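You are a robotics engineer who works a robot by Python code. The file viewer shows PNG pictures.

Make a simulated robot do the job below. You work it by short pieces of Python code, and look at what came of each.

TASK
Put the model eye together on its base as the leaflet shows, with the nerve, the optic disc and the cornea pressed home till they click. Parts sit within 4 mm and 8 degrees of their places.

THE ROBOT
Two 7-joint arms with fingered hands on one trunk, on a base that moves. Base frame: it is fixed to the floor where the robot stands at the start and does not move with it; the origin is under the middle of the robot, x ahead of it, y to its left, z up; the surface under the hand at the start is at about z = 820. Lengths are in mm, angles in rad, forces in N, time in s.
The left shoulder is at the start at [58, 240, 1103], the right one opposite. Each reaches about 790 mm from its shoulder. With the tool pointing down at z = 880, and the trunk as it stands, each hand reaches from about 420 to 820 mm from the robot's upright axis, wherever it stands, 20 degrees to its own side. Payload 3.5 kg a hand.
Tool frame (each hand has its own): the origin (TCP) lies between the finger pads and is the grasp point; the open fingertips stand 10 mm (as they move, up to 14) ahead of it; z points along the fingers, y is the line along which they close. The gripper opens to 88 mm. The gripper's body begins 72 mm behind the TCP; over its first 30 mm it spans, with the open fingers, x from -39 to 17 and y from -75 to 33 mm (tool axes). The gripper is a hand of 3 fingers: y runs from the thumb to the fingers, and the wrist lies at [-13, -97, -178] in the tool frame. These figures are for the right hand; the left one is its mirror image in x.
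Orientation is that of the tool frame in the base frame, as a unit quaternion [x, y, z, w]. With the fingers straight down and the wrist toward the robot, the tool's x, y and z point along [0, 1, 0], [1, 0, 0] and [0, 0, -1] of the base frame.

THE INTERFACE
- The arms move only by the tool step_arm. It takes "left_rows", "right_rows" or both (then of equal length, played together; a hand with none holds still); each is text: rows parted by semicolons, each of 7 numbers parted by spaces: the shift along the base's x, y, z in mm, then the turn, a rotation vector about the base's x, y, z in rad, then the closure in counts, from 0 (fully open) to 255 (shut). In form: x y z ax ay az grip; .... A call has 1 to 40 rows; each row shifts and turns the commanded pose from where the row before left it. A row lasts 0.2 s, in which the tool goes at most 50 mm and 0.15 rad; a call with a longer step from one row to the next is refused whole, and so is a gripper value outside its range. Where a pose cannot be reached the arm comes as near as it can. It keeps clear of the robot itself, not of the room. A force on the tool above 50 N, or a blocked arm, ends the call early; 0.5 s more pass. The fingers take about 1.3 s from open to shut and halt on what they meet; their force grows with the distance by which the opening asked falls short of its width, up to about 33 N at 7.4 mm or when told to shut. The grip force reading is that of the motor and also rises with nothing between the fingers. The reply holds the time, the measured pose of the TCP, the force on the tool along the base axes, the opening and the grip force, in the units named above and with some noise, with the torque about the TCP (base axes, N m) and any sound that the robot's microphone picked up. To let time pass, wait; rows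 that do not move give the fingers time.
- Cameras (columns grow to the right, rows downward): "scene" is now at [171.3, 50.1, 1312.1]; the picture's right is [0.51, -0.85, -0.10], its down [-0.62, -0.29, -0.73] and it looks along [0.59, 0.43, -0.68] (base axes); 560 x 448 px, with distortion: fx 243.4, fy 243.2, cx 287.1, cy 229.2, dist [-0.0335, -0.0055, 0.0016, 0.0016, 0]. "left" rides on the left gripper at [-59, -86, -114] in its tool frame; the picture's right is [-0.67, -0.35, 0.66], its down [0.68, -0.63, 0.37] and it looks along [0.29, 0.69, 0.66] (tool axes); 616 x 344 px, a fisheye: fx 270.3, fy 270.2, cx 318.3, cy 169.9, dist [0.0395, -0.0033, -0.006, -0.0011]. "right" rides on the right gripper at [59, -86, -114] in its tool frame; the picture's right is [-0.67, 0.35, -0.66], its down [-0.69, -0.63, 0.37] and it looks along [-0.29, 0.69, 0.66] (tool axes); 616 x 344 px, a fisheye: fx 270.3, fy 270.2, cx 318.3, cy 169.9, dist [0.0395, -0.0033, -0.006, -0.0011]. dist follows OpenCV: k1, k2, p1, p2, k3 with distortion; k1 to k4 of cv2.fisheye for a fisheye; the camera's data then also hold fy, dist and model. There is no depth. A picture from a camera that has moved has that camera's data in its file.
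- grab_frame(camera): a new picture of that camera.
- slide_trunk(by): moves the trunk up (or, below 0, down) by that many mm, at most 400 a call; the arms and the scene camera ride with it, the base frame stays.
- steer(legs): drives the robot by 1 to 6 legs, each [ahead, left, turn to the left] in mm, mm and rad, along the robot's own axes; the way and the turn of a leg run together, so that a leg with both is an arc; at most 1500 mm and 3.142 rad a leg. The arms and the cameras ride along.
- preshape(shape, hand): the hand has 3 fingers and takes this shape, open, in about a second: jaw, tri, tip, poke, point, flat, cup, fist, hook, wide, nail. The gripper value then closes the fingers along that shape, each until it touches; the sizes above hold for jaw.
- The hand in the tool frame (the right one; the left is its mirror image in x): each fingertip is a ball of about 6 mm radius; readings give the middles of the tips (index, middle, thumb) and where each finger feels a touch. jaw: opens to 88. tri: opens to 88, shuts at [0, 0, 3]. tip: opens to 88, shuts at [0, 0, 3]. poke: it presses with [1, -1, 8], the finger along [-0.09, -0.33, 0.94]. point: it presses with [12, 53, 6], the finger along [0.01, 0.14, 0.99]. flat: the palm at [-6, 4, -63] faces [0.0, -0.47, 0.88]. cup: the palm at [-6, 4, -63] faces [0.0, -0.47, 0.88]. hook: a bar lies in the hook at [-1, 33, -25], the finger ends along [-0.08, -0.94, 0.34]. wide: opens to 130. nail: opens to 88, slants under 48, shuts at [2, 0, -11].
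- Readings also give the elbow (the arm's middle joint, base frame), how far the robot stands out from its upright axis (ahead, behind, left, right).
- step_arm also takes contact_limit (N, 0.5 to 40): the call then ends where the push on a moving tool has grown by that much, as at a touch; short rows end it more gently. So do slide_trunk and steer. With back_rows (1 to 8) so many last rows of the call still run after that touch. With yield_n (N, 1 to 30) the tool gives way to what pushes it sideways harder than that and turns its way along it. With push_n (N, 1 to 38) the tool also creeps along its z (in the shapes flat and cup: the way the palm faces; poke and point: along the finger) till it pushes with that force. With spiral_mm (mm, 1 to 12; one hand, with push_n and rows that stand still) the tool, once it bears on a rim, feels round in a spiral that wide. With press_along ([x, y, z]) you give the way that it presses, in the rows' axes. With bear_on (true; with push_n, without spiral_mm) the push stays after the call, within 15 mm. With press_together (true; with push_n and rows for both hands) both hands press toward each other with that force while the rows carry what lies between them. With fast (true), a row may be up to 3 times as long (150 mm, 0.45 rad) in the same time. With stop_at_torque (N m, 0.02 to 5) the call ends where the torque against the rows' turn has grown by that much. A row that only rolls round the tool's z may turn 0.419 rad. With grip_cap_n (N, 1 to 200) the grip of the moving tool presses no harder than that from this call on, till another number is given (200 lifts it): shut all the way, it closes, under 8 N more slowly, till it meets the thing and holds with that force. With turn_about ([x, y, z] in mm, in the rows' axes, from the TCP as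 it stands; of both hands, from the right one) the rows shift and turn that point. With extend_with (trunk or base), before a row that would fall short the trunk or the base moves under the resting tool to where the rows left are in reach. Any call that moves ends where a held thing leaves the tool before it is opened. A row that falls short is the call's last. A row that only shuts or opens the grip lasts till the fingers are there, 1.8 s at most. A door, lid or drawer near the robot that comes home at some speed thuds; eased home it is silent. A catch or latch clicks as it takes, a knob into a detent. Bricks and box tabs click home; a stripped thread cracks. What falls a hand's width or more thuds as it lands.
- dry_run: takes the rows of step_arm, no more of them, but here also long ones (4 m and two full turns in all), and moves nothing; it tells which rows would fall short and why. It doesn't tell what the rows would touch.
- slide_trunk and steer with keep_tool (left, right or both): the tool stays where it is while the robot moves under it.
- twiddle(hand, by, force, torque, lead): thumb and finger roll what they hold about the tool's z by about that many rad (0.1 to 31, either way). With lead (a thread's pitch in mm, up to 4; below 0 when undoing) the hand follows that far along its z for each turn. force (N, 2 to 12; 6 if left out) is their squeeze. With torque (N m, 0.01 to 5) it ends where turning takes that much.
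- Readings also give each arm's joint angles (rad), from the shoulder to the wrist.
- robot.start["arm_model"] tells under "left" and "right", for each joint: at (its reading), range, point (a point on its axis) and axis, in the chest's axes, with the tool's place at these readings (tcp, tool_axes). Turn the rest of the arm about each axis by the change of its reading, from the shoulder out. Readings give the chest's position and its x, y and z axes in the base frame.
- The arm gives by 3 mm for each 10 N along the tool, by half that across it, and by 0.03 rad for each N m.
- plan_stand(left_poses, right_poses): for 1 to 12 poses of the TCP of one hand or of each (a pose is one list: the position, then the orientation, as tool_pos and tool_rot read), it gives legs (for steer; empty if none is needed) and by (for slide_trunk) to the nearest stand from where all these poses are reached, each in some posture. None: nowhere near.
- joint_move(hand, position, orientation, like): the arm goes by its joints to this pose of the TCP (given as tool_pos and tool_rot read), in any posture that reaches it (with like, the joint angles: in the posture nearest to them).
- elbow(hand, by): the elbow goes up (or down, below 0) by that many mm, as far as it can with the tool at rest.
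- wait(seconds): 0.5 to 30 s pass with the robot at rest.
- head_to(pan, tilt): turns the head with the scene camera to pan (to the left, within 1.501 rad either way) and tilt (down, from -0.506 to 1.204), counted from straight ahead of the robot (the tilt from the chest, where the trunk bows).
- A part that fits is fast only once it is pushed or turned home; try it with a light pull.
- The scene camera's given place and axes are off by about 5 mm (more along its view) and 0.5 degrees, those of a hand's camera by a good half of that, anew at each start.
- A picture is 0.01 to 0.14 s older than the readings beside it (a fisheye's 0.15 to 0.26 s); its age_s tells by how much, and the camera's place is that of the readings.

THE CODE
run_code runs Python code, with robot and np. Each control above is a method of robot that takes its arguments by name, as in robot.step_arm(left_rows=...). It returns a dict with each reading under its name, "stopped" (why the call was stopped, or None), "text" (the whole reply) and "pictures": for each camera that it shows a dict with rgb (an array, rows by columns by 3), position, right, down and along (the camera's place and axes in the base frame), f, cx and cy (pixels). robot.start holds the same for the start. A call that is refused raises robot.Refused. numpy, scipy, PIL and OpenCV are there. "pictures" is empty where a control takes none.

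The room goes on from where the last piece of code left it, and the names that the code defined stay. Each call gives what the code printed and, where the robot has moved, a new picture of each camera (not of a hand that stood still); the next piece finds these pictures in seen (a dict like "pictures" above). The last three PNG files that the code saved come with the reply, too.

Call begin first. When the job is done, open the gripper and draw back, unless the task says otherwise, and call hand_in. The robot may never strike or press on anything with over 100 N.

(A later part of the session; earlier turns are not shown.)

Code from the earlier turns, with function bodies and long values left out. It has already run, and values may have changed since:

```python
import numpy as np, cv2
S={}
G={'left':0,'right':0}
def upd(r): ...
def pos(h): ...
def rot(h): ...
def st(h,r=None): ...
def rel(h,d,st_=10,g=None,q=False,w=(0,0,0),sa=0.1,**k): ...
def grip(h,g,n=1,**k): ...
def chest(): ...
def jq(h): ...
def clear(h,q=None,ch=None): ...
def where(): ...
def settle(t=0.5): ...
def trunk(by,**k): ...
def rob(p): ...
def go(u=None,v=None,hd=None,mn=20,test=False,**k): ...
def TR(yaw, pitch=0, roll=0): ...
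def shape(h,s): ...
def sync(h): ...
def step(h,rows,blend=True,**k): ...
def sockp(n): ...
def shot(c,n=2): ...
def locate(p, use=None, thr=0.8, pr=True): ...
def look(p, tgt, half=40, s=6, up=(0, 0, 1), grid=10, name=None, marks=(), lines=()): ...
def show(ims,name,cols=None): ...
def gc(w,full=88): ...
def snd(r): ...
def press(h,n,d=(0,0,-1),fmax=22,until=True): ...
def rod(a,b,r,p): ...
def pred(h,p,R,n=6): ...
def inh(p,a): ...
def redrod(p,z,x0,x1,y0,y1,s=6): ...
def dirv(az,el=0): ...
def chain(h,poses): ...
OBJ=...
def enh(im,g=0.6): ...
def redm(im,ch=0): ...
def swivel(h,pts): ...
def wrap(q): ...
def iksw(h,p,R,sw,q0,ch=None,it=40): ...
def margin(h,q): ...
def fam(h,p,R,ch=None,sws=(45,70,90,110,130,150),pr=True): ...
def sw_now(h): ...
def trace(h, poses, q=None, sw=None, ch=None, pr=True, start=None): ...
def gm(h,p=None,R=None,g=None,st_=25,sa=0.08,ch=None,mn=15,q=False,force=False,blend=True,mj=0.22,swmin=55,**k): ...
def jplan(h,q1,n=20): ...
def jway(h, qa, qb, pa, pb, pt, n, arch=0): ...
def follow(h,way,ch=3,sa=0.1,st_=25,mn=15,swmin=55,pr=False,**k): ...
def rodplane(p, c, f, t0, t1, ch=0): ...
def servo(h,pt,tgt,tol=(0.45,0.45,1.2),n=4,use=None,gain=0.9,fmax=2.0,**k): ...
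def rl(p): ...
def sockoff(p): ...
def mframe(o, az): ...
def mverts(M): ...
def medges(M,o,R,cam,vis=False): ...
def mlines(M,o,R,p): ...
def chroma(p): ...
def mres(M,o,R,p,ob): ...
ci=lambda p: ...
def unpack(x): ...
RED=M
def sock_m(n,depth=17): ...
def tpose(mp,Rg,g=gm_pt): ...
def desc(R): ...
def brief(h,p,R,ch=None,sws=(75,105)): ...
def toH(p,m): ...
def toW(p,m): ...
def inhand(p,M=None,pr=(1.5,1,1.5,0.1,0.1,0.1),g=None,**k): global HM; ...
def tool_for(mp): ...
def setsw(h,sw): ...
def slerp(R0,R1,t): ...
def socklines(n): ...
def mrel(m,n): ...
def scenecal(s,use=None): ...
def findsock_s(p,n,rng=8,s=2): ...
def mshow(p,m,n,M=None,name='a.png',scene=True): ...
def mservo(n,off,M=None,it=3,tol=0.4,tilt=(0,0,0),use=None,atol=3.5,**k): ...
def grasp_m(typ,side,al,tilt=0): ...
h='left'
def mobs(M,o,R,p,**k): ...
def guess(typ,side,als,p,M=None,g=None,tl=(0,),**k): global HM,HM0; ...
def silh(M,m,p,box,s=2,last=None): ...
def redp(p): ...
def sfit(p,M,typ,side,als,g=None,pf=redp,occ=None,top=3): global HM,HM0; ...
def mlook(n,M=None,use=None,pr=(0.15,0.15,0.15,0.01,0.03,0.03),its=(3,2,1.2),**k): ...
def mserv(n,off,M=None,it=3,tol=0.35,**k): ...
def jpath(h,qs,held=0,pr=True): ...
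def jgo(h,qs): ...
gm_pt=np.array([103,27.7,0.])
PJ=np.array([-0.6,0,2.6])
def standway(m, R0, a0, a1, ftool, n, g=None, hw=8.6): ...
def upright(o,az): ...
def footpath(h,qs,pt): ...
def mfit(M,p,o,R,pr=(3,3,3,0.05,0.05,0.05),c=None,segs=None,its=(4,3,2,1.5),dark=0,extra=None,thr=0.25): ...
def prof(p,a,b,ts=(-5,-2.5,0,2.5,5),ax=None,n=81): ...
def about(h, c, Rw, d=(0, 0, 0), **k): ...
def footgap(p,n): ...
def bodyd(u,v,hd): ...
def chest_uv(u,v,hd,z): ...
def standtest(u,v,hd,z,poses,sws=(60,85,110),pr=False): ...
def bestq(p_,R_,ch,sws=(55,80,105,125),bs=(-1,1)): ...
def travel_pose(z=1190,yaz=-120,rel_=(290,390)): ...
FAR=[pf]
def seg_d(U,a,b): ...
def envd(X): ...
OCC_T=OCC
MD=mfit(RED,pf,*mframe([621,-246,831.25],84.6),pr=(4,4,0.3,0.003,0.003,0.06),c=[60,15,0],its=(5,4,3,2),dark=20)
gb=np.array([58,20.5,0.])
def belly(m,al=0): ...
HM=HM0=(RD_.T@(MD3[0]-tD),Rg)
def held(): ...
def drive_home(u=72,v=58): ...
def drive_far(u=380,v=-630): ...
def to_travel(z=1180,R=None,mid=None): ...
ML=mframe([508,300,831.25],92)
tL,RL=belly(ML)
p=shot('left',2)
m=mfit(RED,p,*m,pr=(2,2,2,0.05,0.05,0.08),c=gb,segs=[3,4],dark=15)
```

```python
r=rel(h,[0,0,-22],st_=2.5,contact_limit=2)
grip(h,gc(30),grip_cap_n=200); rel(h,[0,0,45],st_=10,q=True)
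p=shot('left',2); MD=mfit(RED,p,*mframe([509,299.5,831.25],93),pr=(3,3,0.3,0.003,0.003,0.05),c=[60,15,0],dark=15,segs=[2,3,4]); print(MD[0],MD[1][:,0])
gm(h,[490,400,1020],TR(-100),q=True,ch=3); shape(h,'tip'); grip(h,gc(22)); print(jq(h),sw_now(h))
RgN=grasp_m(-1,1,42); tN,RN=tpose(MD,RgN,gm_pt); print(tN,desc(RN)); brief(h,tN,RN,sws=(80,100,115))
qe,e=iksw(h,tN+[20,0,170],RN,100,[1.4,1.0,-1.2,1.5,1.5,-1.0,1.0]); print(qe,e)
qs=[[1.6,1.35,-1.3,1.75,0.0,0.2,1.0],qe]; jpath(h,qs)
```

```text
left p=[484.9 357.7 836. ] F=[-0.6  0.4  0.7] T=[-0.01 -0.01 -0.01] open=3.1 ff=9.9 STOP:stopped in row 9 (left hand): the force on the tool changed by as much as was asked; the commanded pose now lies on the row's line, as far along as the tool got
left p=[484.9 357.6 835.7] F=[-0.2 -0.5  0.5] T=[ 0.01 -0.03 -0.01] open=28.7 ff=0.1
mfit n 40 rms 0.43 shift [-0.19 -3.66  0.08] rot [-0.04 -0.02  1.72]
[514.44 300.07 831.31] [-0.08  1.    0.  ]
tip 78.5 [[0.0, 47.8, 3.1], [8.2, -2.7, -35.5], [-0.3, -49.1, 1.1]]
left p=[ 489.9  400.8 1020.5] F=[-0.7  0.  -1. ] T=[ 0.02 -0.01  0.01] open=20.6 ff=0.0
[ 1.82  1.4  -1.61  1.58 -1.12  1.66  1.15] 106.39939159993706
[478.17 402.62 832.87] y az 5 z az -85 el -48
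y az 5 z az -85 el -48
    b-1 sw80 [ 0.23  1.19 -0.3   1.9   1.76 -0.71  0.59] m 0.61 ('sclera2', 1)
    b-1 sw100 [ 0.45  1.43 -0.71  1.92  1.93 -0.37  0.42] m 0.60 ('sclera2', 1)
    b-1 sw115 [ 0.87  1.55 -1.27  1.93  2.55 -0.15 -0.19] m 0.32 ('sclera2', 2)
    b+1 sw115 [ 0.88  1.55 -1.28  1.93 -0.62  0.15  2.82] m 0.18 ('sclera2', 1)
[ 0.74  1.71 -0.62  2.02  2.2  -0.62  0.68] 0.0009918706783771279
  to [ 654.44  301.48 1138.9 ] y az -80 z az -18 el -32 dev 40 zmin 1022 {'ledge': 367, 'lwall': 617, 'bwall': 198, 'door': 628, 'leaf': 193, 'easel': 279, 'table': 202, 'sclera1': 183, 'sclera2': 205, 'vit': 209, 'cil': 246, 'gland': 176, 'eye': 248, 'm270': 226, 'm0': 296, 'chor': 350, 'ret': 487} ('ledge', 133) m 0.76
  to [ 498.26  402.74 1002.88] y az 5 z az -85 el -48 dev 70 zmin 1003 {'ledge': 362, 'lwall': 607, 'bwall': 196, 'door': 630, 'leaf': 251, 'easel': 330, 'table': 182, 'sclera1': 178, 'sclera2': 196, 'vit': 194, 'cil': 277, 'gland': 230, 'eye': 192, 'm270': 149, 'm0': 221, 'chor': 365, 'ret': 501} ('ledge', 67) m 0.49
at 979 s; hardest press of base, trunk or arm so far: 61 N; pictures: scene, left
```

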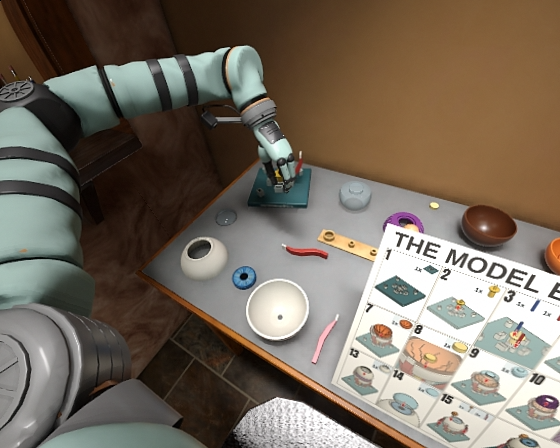

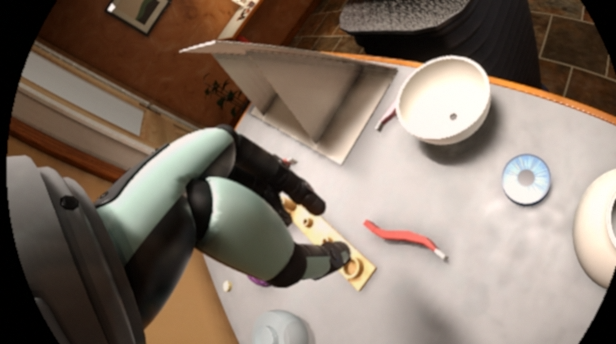

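```python
_envd2=envd
def envd(X):
    d=_envd2(X); X=np.atleast_2d(X)
    if 'sclera2' in OBJ: d['sclera2']=np.linalg.norm(X-[335,540,828],axis=1)-62
    return d
MD=mfit(RED,shot('left',2),*MD,pr=(3,3,0.3,0.003,0.003,0.05),c=[60,15,0],dark=15); print(MD[0],MD[1][:,0])
for al in(28,33,38):
    tN,RN=tpose(MD,grasp_m(-1,1,al),gm_pt); brief(h,tN,RN,sws=(85,))
    brief(h,*tpose(sock_m('m90'),grasp_m(-1,1,al),gm_pt),sws=(80,))
```

```text
mfit n 91 rms 0.59 shift [-1.49  1.17  0.01] rot [ 0.02  0.01 -0.23]
[513.15 298.4  831.33] [-0.08  1.    0.  ]
y az 4 z az -85 el -62
    b-1 sw85 [ 0.34  1.29 -0.43  2.03  1.38 -0.78  0.96] m 0.48 ('ledge', 42)
    b+1 sw85 [ 0.34  1.29 -0.43  2.03 -2.17  0.78 -2.59] m 0.42 ('ledge', 42)
y az -60 z az 30 el -28
    b-1 sw80 [ 0.63  1.29 -0.41  1.45  1.86 -0.49 -1.58] m 1.00 ('ledge', 52)
    b+1 sw80 [ 0.63  1.29 -0.41  1.45 -1.52  0.49  1.32] m 1.06 ('ledge', 52)
y az 4 z az -85 el -57
    b-1 sw85 [ 0.3   1.28 -0.41  1.99  1.5  -0.71  0.84] m 0.52 ('sclera2', 35)
    b+1 sw85 [ 0.3   1.28 -0.41  1.99 -2.01  0.71 -2.67] m 0.33 ('sclera2', 35)
y az -60 z az 30 el -33
    b-1 sw80 [ 0.68  1.29 -0.44  1.41  1.91 -0.59 -1.5 ] m 0.95 ('ledge', 53)
    b+1 sw80 [ 0.68  1.29 -0.44  1.41 -1.53  0.59  1.34] m 1.10 ('ledge', 53)
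y az 4 z az -85 el -52
    b-1 sw85 [ 0.28  1.27 -0.39  1.95  1.65 -0.66  0.69] m 0.57 ('sclera2', 25)
    b+1 sw85 [ 0.28  1.27 -0.39  1.95 -1.83  0.66 -2.79] m 0.22 ('sclera2', 25)
y az -60 z az 30 el -38
    b-1 sw80 [ 0.75  1.3  -0.48  1.37  1.97 -0.7  -1.44] m 0.90 ('ledge', 56)
    b+1 sw80 [ 0.75  1.3  -0.48  1.37 -1.53  0.7   1.34] m 1.15 ('ledge', 56)
at 980 s; hardest press of base, trunk or arm so far: 61 N; pictures: scene
```

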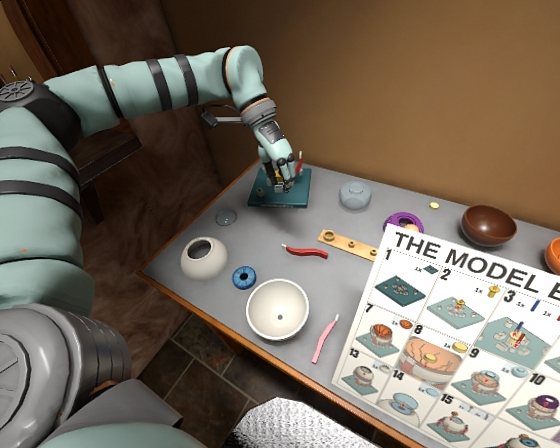

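```python
RgN=grasp_m(-1,1,33); tN,RN=tpose(MD,RgN,gm_pt)
qe,e=iksw(h,tN+[50,10,170],RN,95,[0.74,1.71,-0.62,2.02,2.2,-0.62,0.68]); print(qe,e)
qs=[[1.6,1.35,-1.3,1.75,0.0,0.2,1.0],[1.3,1.45,-1.0,1.8,1.0,-0.55,0.9],qe]; w=jpath(h,qs,pr=False); print(w); assert w[1]>30
jgo(h,qs)
gm(h,tN+[0,0,60],RN,ch=3); gm(h,tN-RN[:,2]*18,RN,st_=12)
p=shot('left',2); m=mfit(RED,p,*MD,pr=(2,2,0.3,0.003,0.003,0.03),c=[60,15,0],dark=15,segs=[0,1,2,3])
pp=m[0]+m[1]@gm_pt; print('pinch point in tool',p['tR'].T@(pp-p['tp']))
show([enh(look(p,m[0]+m[1]@[80,20,0],55,5,lines=mlines(RED,*m,p)),0.8)],'a.png')
```

```text
[ 0.96  1.61 -0.75  1.94  2.   -0.81  0.88] 4.361956327500615e-05
('ledge', 69)
left p=[ 654.3  301.4 1138.7] F=[-0.8 -0.6 -0.5] T=[-0.01  0.   -0.01] open=20.0 ff=0.1
[1.593, 1.353, -1.286, 1.763, -0.031, 0.187, 1.033] [255.0, 570.6, 1186.8]
left p=[ 655.6  443.  1080.3] F=[-0.2  0.4  0. ] T=[0.   0.01 0.02] open=20.0 ff=0.0
[1.333, 1.464, -1.038, 1.81, 0.993, -0.539, 0.923] [211.4, 593.6, 1164.5]
left p=[ 527.   410.5 1004. ] F=[ 1.1  1.3 -0.3] T=[0.03 0.02 0.02] open=20.0 ff=0.0
[0.974, 1.63, -0.752, 1.96, 2.011, -0.806, 0.876] [151.0, 605.8, 1154.1]
err 1.8 mm 0.3 deg q [ 0.7   1.64 -0.84  2.12  1.57 -0.45  0.95] sw 106 ('ledge', 51) left p=[476.  400.3 892.1] F=[-0.6  0.  -1.4] T=[ 0.01 -0.01  0.01] open=20.0 ff=0.0
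err 1.1 mm 0.4 deg q [ 0.63  1.57 -0.88  2.03  1.54 -0.38  0.84] sw 106 ('ledge', 39) left p=[477.1 410.6 847.3] F=[ 0.3  0.4 -0.1] T=[ 0.   -0.02  0.02] open=20.0 ff=0.2
mfit n 62 rms 0.13 shift [ 1.76 -0.75 -0.09] rot [-0.01 -0.03  0.33]
pinch point in tool [ 0.1   0.75 19.45]
at 989 s; hardest press of base, trunk or arm so far: 61 N; pictures: scene, left, a.png
```

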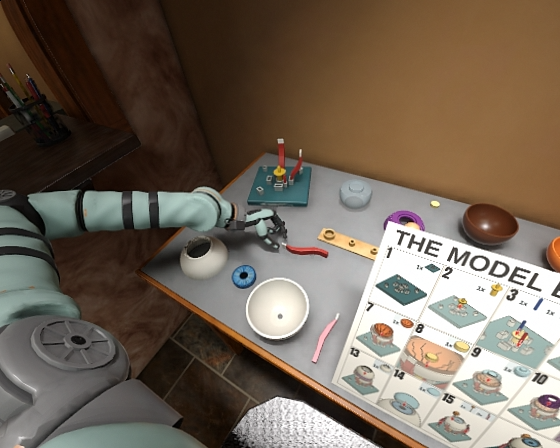

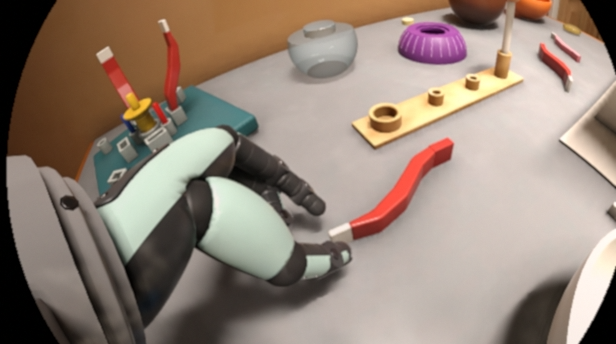

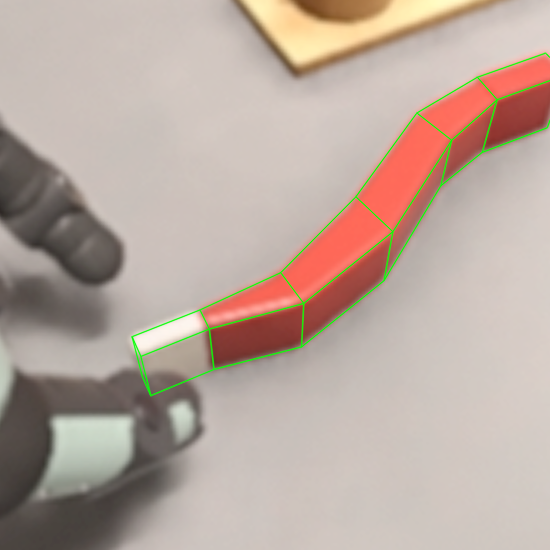

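```python
d=pp+[0,0,0.8]-inh(p,PJ); r=rel(h,d,st_=3,contact_limit=3)
p=shot('left',2); m=mfit(RED,p,*m,pr=(1,1,0.3,0.003,0.003,0.02),c=[60,15,0],dark=15,segs=[0,1,2,3]); g_=m[1].T@(inh(p,PJ)-m[0]); print('pinch on muscle',g_)
grip(h,gc(10)); grip(h,255,n=2,grip_cap_n=6); print(S['left_touch'],S['left_fingertips'])
HM=HM0=toH(p,m); gD=np.array([g_[0],27.7,g_[2]]); HM=HM0=(PJ-HM[1]@gD,HM[1])
gm(h,pos(h)+[15,0,40],st_=8,q=True); OCC=OCC_T
p=shot('left',2); m=inhand(p,pr=(0.5,0.3,0.7,0.05,0.05,0.05),g=gD,its=(4,3,2,1.2),dark=15)
show([enh(look(p,m[0]+m[1]@[60,20,0],55,5,lines=mlines(RED,*m,p)),0.8)],'a.png')
pa=(np.array([520,420,980.]),rot(h)); pb=tool_for(upright([560,470,900],119.7)); pc=tool_for(upright([610,580,925],119.7)); pd=tool_for(sock_m('m90',-14))
print(trace(h,[pa,pb,pc,pd],sw=85))
```

```text
left p=[478.4 402.8 834.7] F=[-0.3  0.1 -0.8] T=[0.01 0.   0.01] open=20.0 ff=0.1
mfit n 62 rms 0.14 shift [ 0.04 -0.07 -0.08] rot [-0.01 -0.03 -0.13]
pinch on muscle [103.16  27.95   0.88]
left p=[478.3 402.9 834.7] F=[1.3 0.4 0.5] T=[0.02 0.03 0.01] open=10.7 ff=12.8
left p=[478.3 402.9 834.8] F=[ 0.1 -0.3  0.5] T=[0.03 0.03 0.  ] open=8.5 ff=6.1
[[-1.3, 3.3, 2.7], None, [-0.7, -2.3, 1.9]] [[-2.0, 5.6, 1.7], [8.2, -1.6, -49.3], [0.3, -7.6, 2.4]]
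mfit n 40 rms 1.05 shift [ 0.02  0.58 -1.72] rot [-3.41 -9.28 -3.6 ]
   foot in tool [-77.28  21.04  74.13] rot vs grasp [-3.41 -9.28 -3.6 ] pinch [103.45  27.02   2.54]
    [ 0.63  1.48 -0.36  1.94  1.91 -0.96  0.92] (0.52, 4) ('ledge', 35) e 0.000
    [ 0.44  1.51 -0.16  2.06  1.44 -0.77 -0.45] (0.45, 4) ('ledge', 34) e 0.002
    [ 0.73  1.53 -0.41  1.57  2.02 -0.78 -1.1 ] (0.45, 4) ('ledge', 34) e 0.002
    [ 0.86  1.4  -0.59  1.4   2.03 -0.7  -1.26] (0.45, 4) ('ledge', 34) e 0.002
(array([ 0.86,  1.4 , -0.59,  1.4 ,  2.03, -0.7 , -1.26]), (0.45, 4), ('ledge', 34), np.float64(0.001971927241447974))
at 996 s; hardest press of base, trunk or arm so far: 61 N; pictures: scene, left, a.png
```

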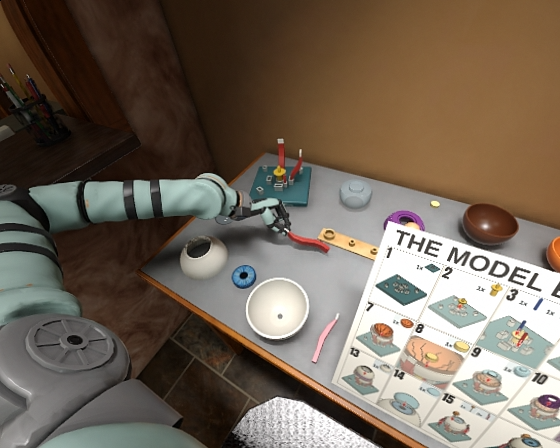

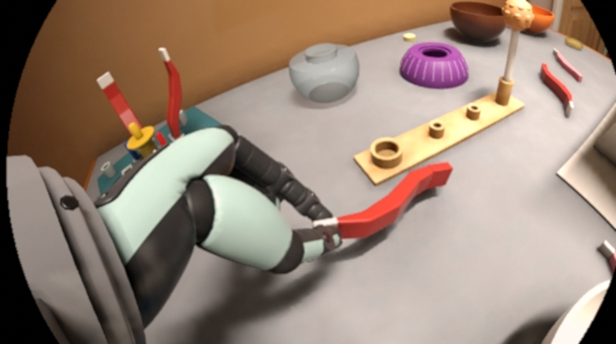

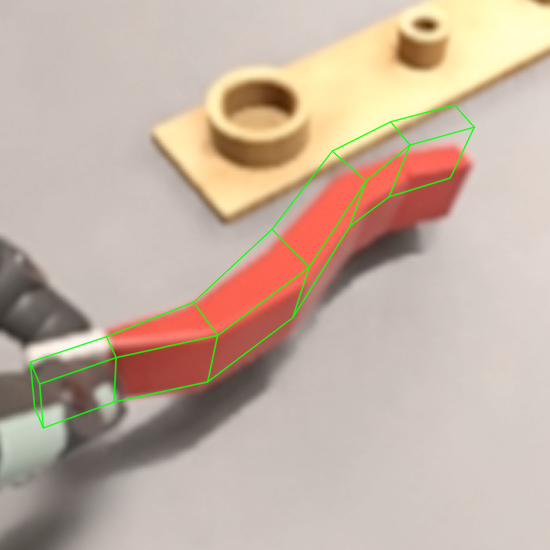

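```python
m=sfit(p,RED,-1,1,range(36,70,3),g=gD,occ=OCC)
gm(h,[520,420,980.],q=True)
p=shot('left',2); m=sfit(p,RED,-1,1,range(36,80,3),g=gD,occ=OCC)
pb=tool_for(upright([570,450,900],119.7)); print(pb[0],desc(pb[1]),trace(h,[pb],pr=False))
gm(h,*pb,ch=3)
p=shot('left',2); m=sfit(p,RED,-1,1,range(36,80,3),g=gD,occ=OCC); m=inhand(p,pr=(0.3,0.3,0.5,0.03,0.03,0.03),g=gD,its=(2,1.2),dark=15); print(m[0],m[1][:,0])
show([enh(look(p,m[0]+m[1]@[60,20,0],55,5,lines=mlines(RED,*m,p)),0.8)],'a.png')
```

```text
sfit [47.7  -0.39  5.26  0.69  0.47] -2916
sfit [61.   -1.47  2.58  0.36 -0.13] -2309
[ 554.92  473.44 1006.08] y az -62 z az 24 el -61 (array([ 1.21,  1.64, -0.99,  1.84,  2.14, -0.81, -0.76]), (0.56, 4), ('ledge', 68), np.float64(0.0017135046569477022))
err 1.6 mm 0.3 deg q [ 0.86  1.52 -0.51  1.84  2.03 -1.01 -0.63] sw 86 ('ledge', 55) left p=[ 554.6  474.2 1004.7] F=[0.4 0.1 0.2] T=[0.02 0.01 0.01] open=6.3 ff=6.4
sfit [58.89  5.44  3.02  0.43  0.55] -2202
mfit n 71 rms 0.27 shift [ 0.11 -0.05 -0.04] rot [ 2.87  1.12 -0.38]
   foot in tool [-56.1   21.51  91.68] rot vs grasp [-2.54  1.02 -3.45] pinch [103.46  27.78   1.47]
[562.35 448.16 899.35] [0.05 0.02 1.  ]
at 1005 s; hardest press of base, trunk or arm so far: 61 N; pictures: scene, left, a.png
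```

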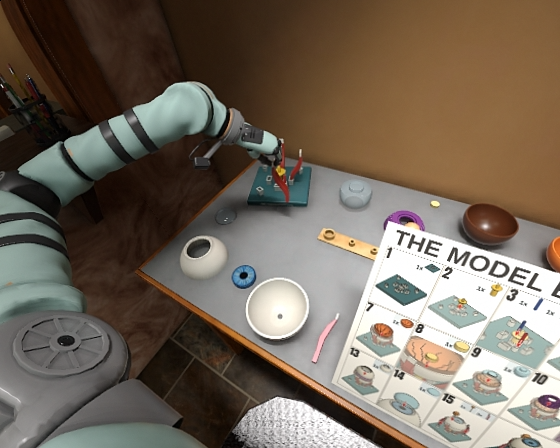

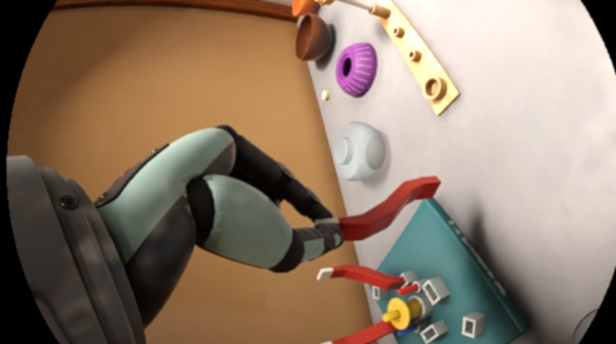

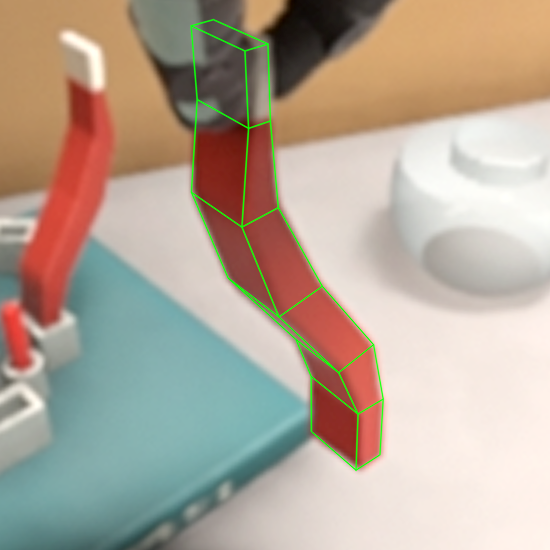

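```python
pc=tool_for(upright([605,575,915],119.7)); pd0=tool_for(sock_m('m90',-45)); pd=tool_for(sock_m('m90',-12))
print(trace(h,[pc,pd0,pd],pr=False))
gm(h,*pc,q=True); gm(h,*pd0,q=True); gm(h,*pd,st_=10)
kw=dict(g=gD,pr=(0.15,0.15,0.15,0.02,0.04,0.04),its=(4,2.5,1.2))
p,m=mserv('m90',[3,0,0],**kw); mshow(p,m,'m90')
```

```text
(array([ 1.13,  1.35, -0.82,  1.13,  2.35, -1.06, -1.22]), (0.48, 5), ('ledge', 56), np.float64(0.0012283400628450224))
err 2.1 mm 0.2 deg q [ 0.99  1.25 -0.49  1.13  2.15 -1.2  -1.1 ] sw 72 ('ledge', 74) left p=[629.9 612.5 975.6] F=[0.2 0.2 0. ] T=[-0.03  0.02 -0.03] open=7.6 ff=5.9
mfit n 55 rms 0.35 shift [-0.02  0.06 -0.02] rot [-0.86  1.69 -4.42]
   foot in tool [-59.38  13.16  91.18] rot vs grasp [-3.39  2.64 -7.9 ] pinch [103.46  27.73   1.5 ]
>> foot (h,o,t) [9.25 9.12 2.19] tilt [-0.8   1.51 -4.61] F [ 0.33 -0.31 -0.21]
mfit n 49 rms 0.35 shift [ 0.03 -0.02  0.  ] rot [-0.09  0.61 -0.37]
   foot in tool [-60.33  12.44  90.61] rot vs grasp [-3.44  3.25 -8.28] pinch [103.42  27.75   1.5 ]
>> foot (h,o,t) [3.47 1.43 0.55] tilt [-0.91  2.11 -4.92] F [ 0.   -0.1   0.09]
mfit n 54 rms 0.44 shift [ 0.03  0.01 -0.02] rot [0.5  0.07 3.76]
   foot in tool [-59.9   19.36  89.6 ] rot vs grasp [-2.83  3.39 -4.54] pinch [103.38  27.73   1.52]
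>> foot (h,o,t) [ 4.75 -7.11  0.29] tilt [-0.33  2.2  -1.23] F [-0.16  0.46 -1.09]
mfit n 47 rms 0.52 shift [ 0.03  0.02 -0.02] rot [ 0.71 -0.3   0.52]
   foot in tool [-59.07  20.33  89.91] rot vs grasp [-2.11  3.07 -4.03] pinch [103.36  27.72   1.54]
>> foot (h,o,t) [ 3.23 -1.58 -1.43] tilt [ 0.39  1.92 -0.7 ] F [ 0.2   0.04 -0.4 ]
scenecal ['a', 'm180', 'm270', 'p2'] [-3.13 -1.75] 0.08
at 1017 s; hardest press of base, trunk or arm so far: 61 N; pictures: scene, left, a.png
```

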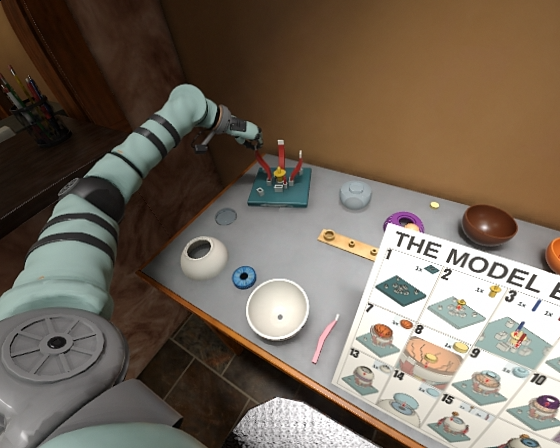

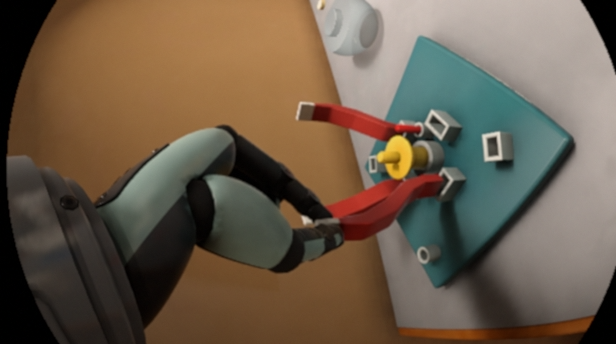

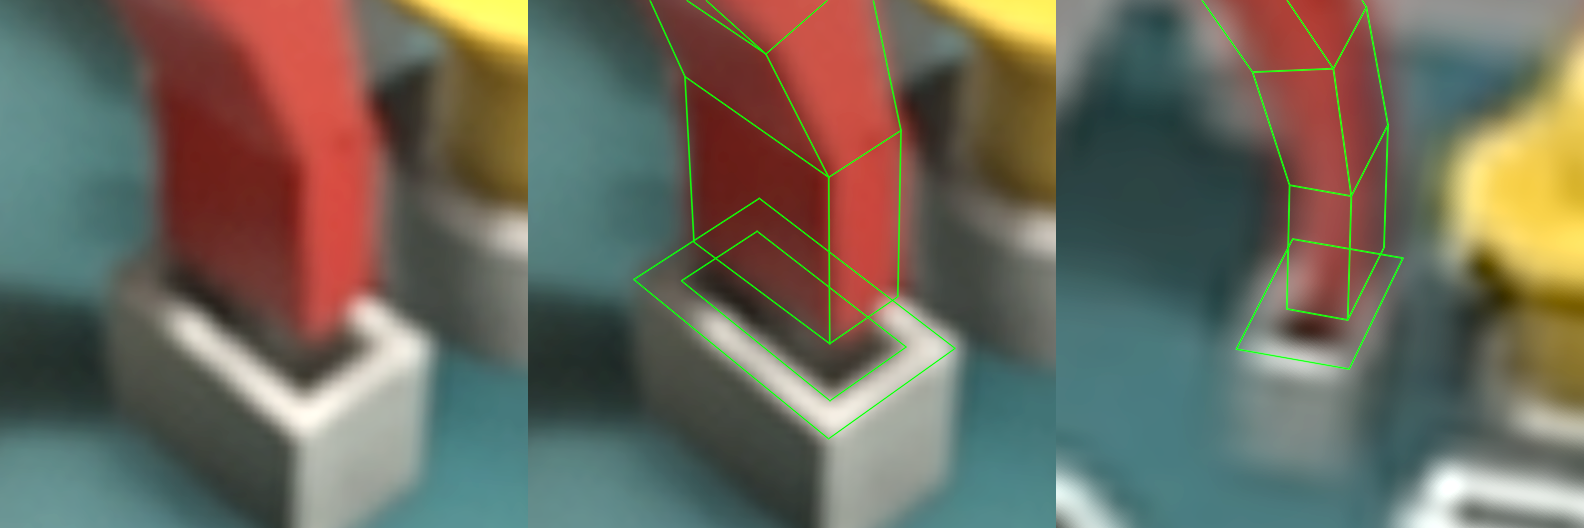

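```python
def minsert(n,M=None,tries=6,tol=(0.45,0.6),hh=2.5,**kw):
    o_,R_=sock_m(n,0)
    for i in range(tries):
        p,m,d=mlook(n,M,**kw)
        if abs(d[1])<tol[0]+0.4 and abs(d[2])<tol[1]+0.4 and d[0]<4.5:
            r=step('left',[list(R_@[-0.8,-d[1],-d[2]])+[0,0,0,G['left']]]+[list(R_@[-(d[0]+3)/4,0,0])+[0,0,0,G['left']]]*4,contact_limit=2.0); st('left',r)
            settle(0.5); F=np.array(S['left_mean force']); print('F',F)
            if not r['stopped'] and F[2]<1.0: return True
            rel('left',[0,0,3],q=True)
        else: rel('left',R_@(np.array([hh,0,0])-d),st_=2,q=True)
    return False
ok=minsert('m90',**kw); print(ok)
p=locate(shot('left',2),pr=False); m=inhand(p,segs=[1,2,3,4],dark=20,**kw); print(mrel(m,'m90')); mshow(p,m,'m90')
```

```text
mfit n 53 rms 0.48 shift [ 0.03 -0.02  0.  ] rot [-0.46  0.1  -1.32]
   foot in tool [-59.56  17.93  90.07] rot vs grasp [-2.6   3.17 -5.34] pinch [103.33  27.74   1.54]
>> foot (h,o,t) [ 2.69  0.78 -0.98] tilt [-0.08  2.03 -2.01] F [-0.27  0.13 -0.23]
left p=[634.2 610.4 962.2] F=[ 0.   0.4 -0.2] T=[-0.01 -0.01 -0.02] open=6.5 ff=5.2
F [ 0.08  0.03 -0.06]
True
mfit n 41 rms 0.47 shift [-0.    0.03 -0.02] rot [-0.13 -0.28  0.21]
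   foot in tool [-59.16  18.3   90.26] rot vs grasp [-2.74  2.9  -5.12] pinch [103.33  27.71   1.55]
(array([-3.67,  0.  , -0.09]), array([-0.22,  1.72, -1.77]))
scenecal ['m90', 'm180', 'p2'] [-3.11 -2.14] 0.12
at 1021 s; hardest press of base, trunk or arm so far: 61 N; pictures: scene, left, a.png
```

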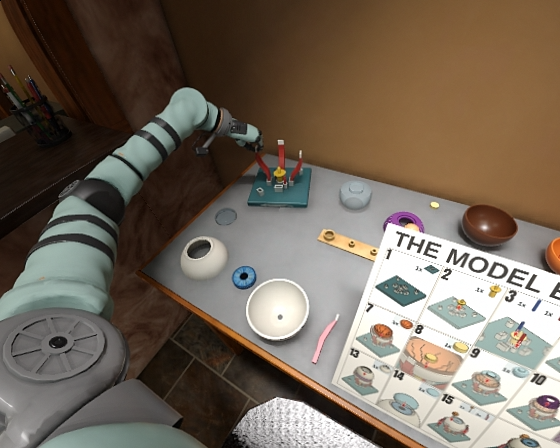

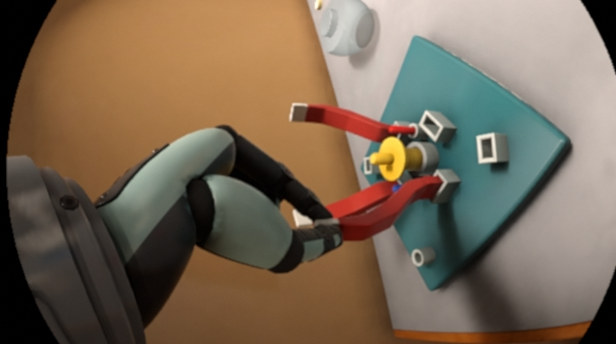

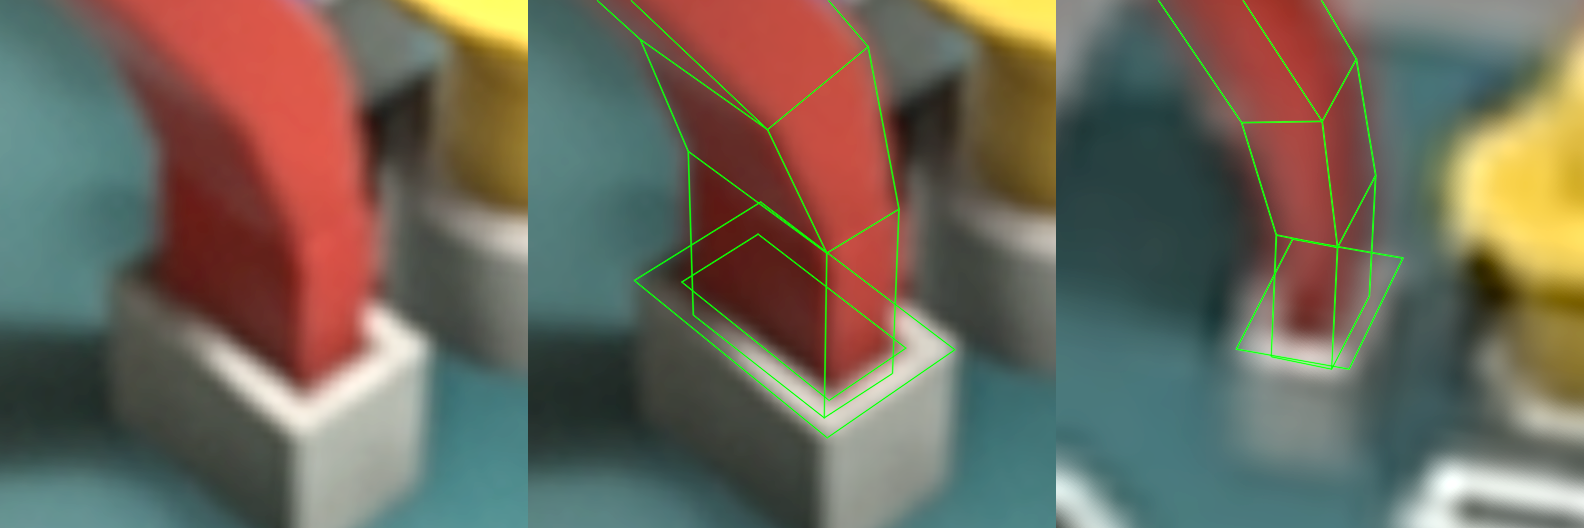

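```python
def mseat(n,g,back=40,M=None):
    o_,R_=sock_m(n,0); p=locate(shot('left',2),pr=False); ph=R_.T@(inh(p,PJ)-o_); e=np.array(g)-ph
    rel('left',R_@[-3,e[1],e[2]],st_=1.5,contact_limit=2.5,q=True)
    r=rel('left',R_@[-(ph[0]-3-(g[0]-17))-2,0,0],st_=1.5,contact_limit=2.5)
    settle(0.5); p=locate(shot('left',2),pr=False); ph=R_.T@(inh(p,PJ)-o_); print('pinch',ph,'depth',g[0]-ph[0],S['left_mean force'])
    if g[0]-ph[0]<15: return False
    grip('left',gc(12)); grip('left',gc(26),grip_cap_n=200); sync('left'); gm('left',pos('left')-rot('left')[:,2]*back,st_=8,q=True)
    M=RED if M is None else M
    p=locate(shot('left',2)); m=sock_m(n,17); c=m[0]+m[1]@[60,15,0]; s=scenecal(shot('scene',3))
    show([enh(look(p,c,60,4.5,lines=mlines(M,*m,p)),0.8),look(s,c,77,3.5,lines=mlines(M,*m,s))],'a.png'); return True
print(mseat('m90',[103.3,27.7,1.5]))
```

```text
left p=[628.4 611.6 948.4] F=[-0.2  0.7  1.9] T=[-0.01  0.02  0.  ] open=4.7 ff=5.2 STOP:stopped in row 9 (left hand): the force on the tool changed by as much as was asked; the commanded pose now lies on the row's line, as far along as the tool got
pinch [86.62 29.03  2.17] depth 16.68441623376991 [-0.73, 0.19, 1.81]
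left p=[629.6 611.9 947.5] F=[-0.7  0.1 -0.1] T=[-0.03  0.    0.  ] open=13.7 ff=0.0
left p=[629.6 611.9 947.5] F=[-0.3 -0.1  0.4] T=[ 0.03 -0.01  0.02] open=27.5 ff=0.1
locate ['m180', 'p2', 'g'] shift [-0.13  1.18 -0.07] [ 0.09 -0.02 -0.03] rms px 0.10
scenecal ['a', 'm180', 'p2'] [-3.26 -1.82] 0.07
True
at 1032 s; hardest press of base, trunk or arm so far: 61 N; pictures: scene, left, a.png
```

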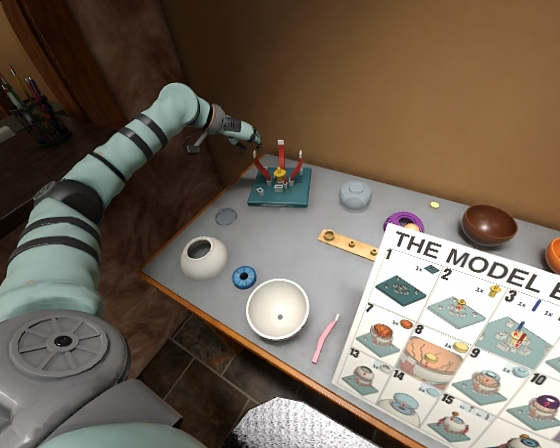

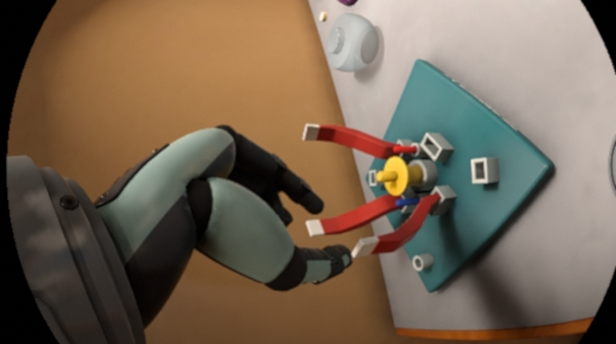

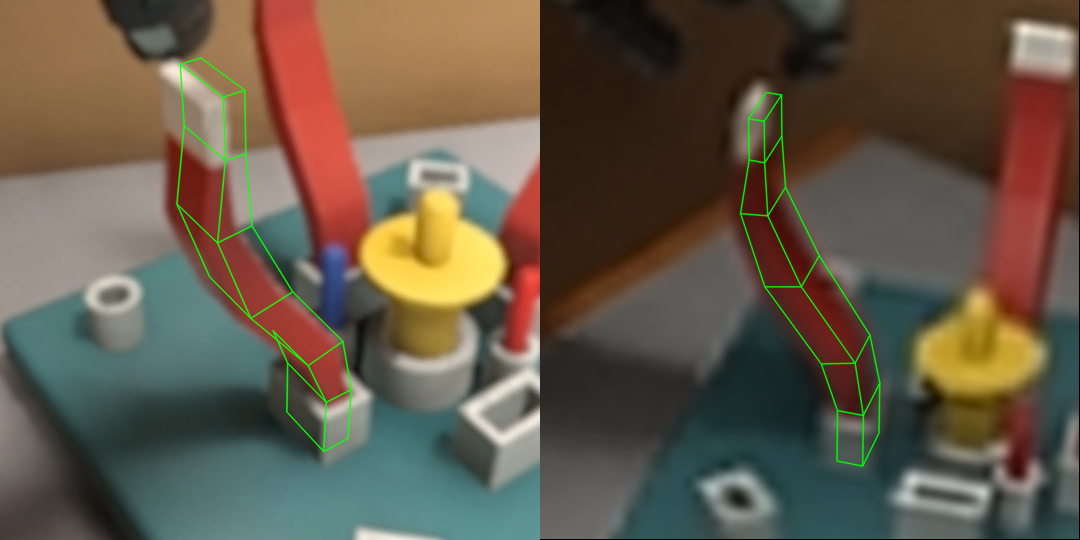

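```python
OBJ['m90']=(list(sockp('m90')[:2]+30*dirv(119.7)[:2]),12,955)
gm(h,pos(h)+[-30,-30,50],q=True); trunk(1300-S['chest position'][2]); sync(h)
def to_bplus():
    tt,Rt=travel_pose(1180); qt,e=iksw(h,tt,Rt,103,[1.2,1.75,-1.25,1.85,-1.35,1.95,0.6]); q0=jq(h)
    qm=np.array([1.3,1.4,-1.0,1.9,0.0,0.3,0.8]); qs=[(q0+qm)/2,qm,qt] if q0[5]<0 else [qt]
    w=jpath(h,qs,pr=False); print(w); assert w[1]>50; jgo(h,qs)
to_bplus(); drive_far(u=400); upd(robot.head_to(pan=1.0,tilt=0.95)); where()
pf=shot('left',3); FAR.append(pf)
MC=mfit(RED,pf,*mframe([625,19,831.25],129.5),pr=(4,4,0.3,0.003,0.003,0.06),c=[60,15,0],its=(5,4,3,2),dark=20,thr=0.12); print(MC)
show([enh(look(pf,MC[0]+MC[1]@[50,15,0],70,4,up=MC[1][:,1],lines=mlines(RED,*MC,pf)),1)],'a.png')
```

```text
trunk None [39.5, 62.4, 1301.1] [0.0184, 0.0041, 0.9998] [-379.0, 76.0]
('ledge', 176)
left p=[ 647.3  509.  1365.5] F=[-0.3  0.6  0.2] T=[-0.01  0.02  0.02] open=27.2 ff=0.2
[1.122, 1.321, -0.759, 1.604, 0.956, -0.506, 0.058] [179.6, 579.4, 1330.1]
left p=[ 547.6  277.8 1398.6] F=[-0.6 -0.6  0.3] T=[ 0.    0.01 -0.02] open=27.2 ff=0.0
[1.333, 1.415, -1.026, 1.915, 0.038, 0.286, 0.782] [169.4, 576.5, 1373.8]
left p=[ 286.5  493.8 1183.8] F=[-0.2 -0.2  0.4] T=[ 0.01  0.   -0.01] open=27.2 ff=0.0
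[1.145, 1.798, -1.154, 1.873, -1.412, 2.053, 0.539] [62.7, 596.6, 1393.1]
way [15.   53.71  0.52] {'col': 20}
at [13.3  54.59  0.17]
way [  13.3 -630.     0.3] {'col': 69, 'legs': 55}
at [  14.65 -646.14    0.4 ]
way [ 400.  -630.     0.4] {'lbwall': 69, 'legs': 40}
at [ 402.56 -631.81    0.  ]
robot uv [ 402.46 -631.8 ] hd 0.0 chest [474.4, -562.1, 1301.8] [0.0174, 0.0038, 0.9998] out [417.0, 253.0, 595.0, 339.0] trunk [-376.0, 79.0]
left uv [ 694.87 -243.54 1184.7 ] elb [ 488.43 -102.83 1388.2 ] [ 1.15  1.8  -1.15  1.87 -1.41  2.05  0.54] {'ledge': 786, 'lwall': 973, 'bwall': 65, 'door': 184, 'leaf': 168, 'easel': 250, 'table': 425, 'sclera1': 524, 'sclera2': 687, 'vit': 494, 'cil': 446, 'gland': 376, 'eye': 661, 'm270': 590, 'm0': 664, 'chor': 385, 'ret': 385, 'm90': 690}
right uv [ 455.7  -940.82  572.6 ] elb [ 283.09 -888.29 1030.8 ] [-0.52  0.09 -0.01  1.01 -0.02 -0.03  0.04] {'ledge': 1500, 'lwall': 1737, 'bwall': 381, 'door': 288, 'leaf': 506, 'easel': 601, 'table': 441, 'sclera1': 1008, 'sclera2': 1250, 'vit': 1061, 'cil': 904, 'gland': 898, 'eye': 1300, 'm270': 1256, 'm0': 1347, 'chor': 759, 'ret': 600, 'm90': 1362}
mfit n 74 rms 0.95 shift [-4.07 -3.08  0.08] rot [0.03 0.03 1.02]
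(array([630.61,  18.71, 831.36]), array([[-0.65, -0.76,  0.  ],
       [ 0.76, -0.65,  0.  ],
       [-0.  ,  0.  ,  1.  ]]))
at 1052 s; hardest press of base, trunk or arm so far: 61 N; pictures: scene, right, left, a.png
```

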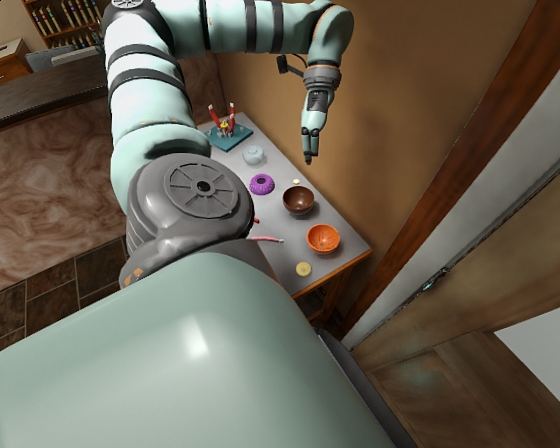

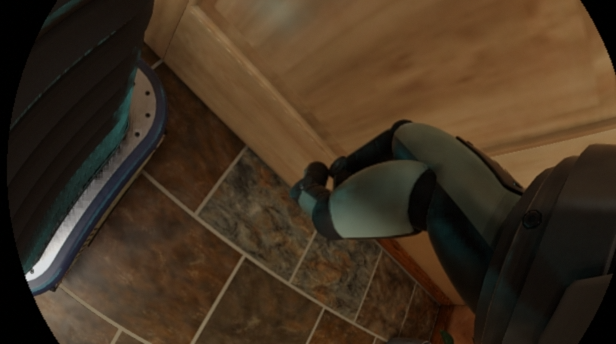

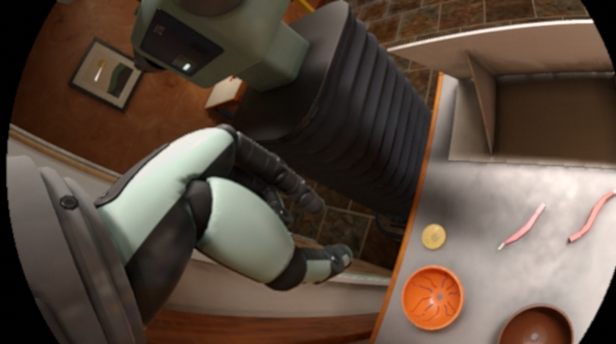

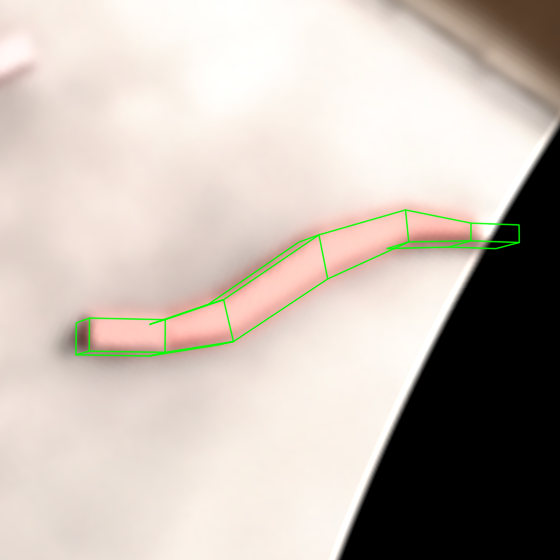

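```python
ch=chest(); gf=np.array([13,0,0.]); pf_=MC[0]+MC[1]@gf
for yaz in(-140,-150,-160,-170):
    for pi_ in(0,-8):
        R_=TR(yaz,pi_); b=bestq(pf_+[0,0,3],R_,ch,sws=(100,115,130),bs=(1,)); print(yaz,pi_,b, {k:v for k,v in clear(h,b[2]).items() if v<70} if b[0]>-900 else '')
```

```text
-140 0 (17, 100, array([ 0.22,  1.14, -0.64,  0.98, -2.24,  2.  , -0.46]), 0.62, ('gland', 17)) {'leaf': 18, 'cil': 69, 'gland': 16, 'chor': 55}
-140 -8 (12, 100, array([ 0.07,  1.19, -0.52,  1.18, -2.19,  1.81, -0.27]), 0.67, ('gland', 12)) {'leaf': 21, 'gland': 10, 'chor': 65}
-150 0 (37, 115, array([ 0.35,  1.23, -0.99,  1.06, -2.02,  1.82, -0.45]), 0.84, ('gland', 37)) {'leaf': 48, 'cil': 65, 'gland': 36, 'chor': 50}
-150 -8 (28, 115, array([ 0.22,  1.31, -0.87,  1.24, -1.98,  1.62, -0.29]), 0.88, ('gland', 28)) {'leaf': 54, 'gland': 29, 'chor': 64}
-160 0 (49, 115, array([ 0.36,  1.24, -1.  ,  1.13, -2.11,  1.81, -0.52]), 0.75, ('chor', 49)) {'leaf': 52, 'cil': 68, 'gland': 60, 'chor': 47}
-160 -8 (45, 115, array([ 0.22,  1.31, -0.88,  1.29, -2.07,  1.63, -0.38]), 0.79, ('gland', 45)) {'leaf': 53, 'gland': 46, 'chor': 62}
-170 0 (49, 115, array([ 0.35,  1.26, -1.01,  1.21, -2.21,  1.8 , -0.58]), 0.66, ('chor', 49)) {'leaf': 54, 'chor': 49}
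-170 -8 (63, 130, array([ 0.48,  1.4 , -1.33,  1.35, -1.88,  1.41, -0.38]), 0.98, ('gland', 63)) {'gland': 60, 'chor': 65}
at 1052 s; hardest press of base, trunk or arm so far: 61 N; pictures: none, as the robot has not moved
```

```python
shape(h,'jaw'); grip(h,gc(34),grip_cap_n=200); setsw(h,112); sync(h)
RC=TR(-156); tC=pf_+[0,0,3]
print(trace(h,[(np.array([660,-60,1060.]),TR(-140)),(tC+[0,0,60],RC),(tC,RC)],sw=120))
gm(h,[660,-60,1060.],TR(-140),ch=3)
if sw_now(h)<118: setsw(h,122); sync(h)
gm(h,tC+[0,0,50],RC,ch=2,mn=30)
OCC=None; p=shot('left',2); FAR.append(p); MC2=mfit(RED,p,*MC,pr=(2,2,0.3,0.003,0.003,0.03),c=[60,15,0],dark=15,thr=0.12,segs=[1,2,3,4])
show([enh(look(p,MC[0]+MC[1]@[50,15,0],70,4,up=MC[1][:,1],lines=mlines(RED,*MC2,p)),1)],'a.png')
```

```text
jaw 80.3 [[-4.0, 49.4, 1.7], [9.2, 43.7, 4.6], [-0.3, -49.5, 1.2]]
left p=[ 724.3 -131.9 1184.7] F=[-0.2  0.7 -0.4] T=[0. 0. 0.] open=32.1 ff=0.0
elbow 38 None sw 111 [ 2.11  1.78 -2.23  1.87 -1.31  1.93  0.5 ] ('bwall', 66)
    [ 1.14  1.8  -1.6   1.81 -1.58  1.89  0.01] (-0.03, 3) ('bwall', 76) e 0.002
    [ 0.41  1.44 -1.06  1.32 -1.96  1.84 -0.44] (-0.03, 3) ('gland', 71) e 0.002
    [ 0.42  1.27 -1.12  1.11 -1.97  1.76 -0.47] (-0.03, 3) ('gland', 49) e 0.002
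(array([ 0.42,  1.27, -1.12,  1.11, -1.97,  1.76, -0.47]), (-0.03, 3), ('gland', 49), np.float64(0.0015913492943858388))
err 2.5 mm 0.3 deg q [ 1.61  1.79 -2.13  1.82 -1.51  1.79  0.02] sw 124 ('bwall', 100) left p=[ 659.1  -59.8 1057.7] F=[ 0.7 -0.7  0.7] T=[ 0.    0.   -0.01] open=32.9 ff=0.0
err 0.7 mm 0.4 deg q [ 1.09  1.41 -2.14  1.31 -1.34  1.38 -0.38] sw 152 ('gland', 65) left p=[621.9  28.9 884.9] F=[-0.5  0.1 -0.1] T=[-0.04  0.02 -0.02] open=32.9 ff=0.0
mfit n 54 rms 0.17 shift [0.64 2.51 0.02] rot [ 0.01 -0.    0.12]
at 1063 s; hardest press of base, trunk or arm so far: 61 N; pictures: scene, left, a.png
```

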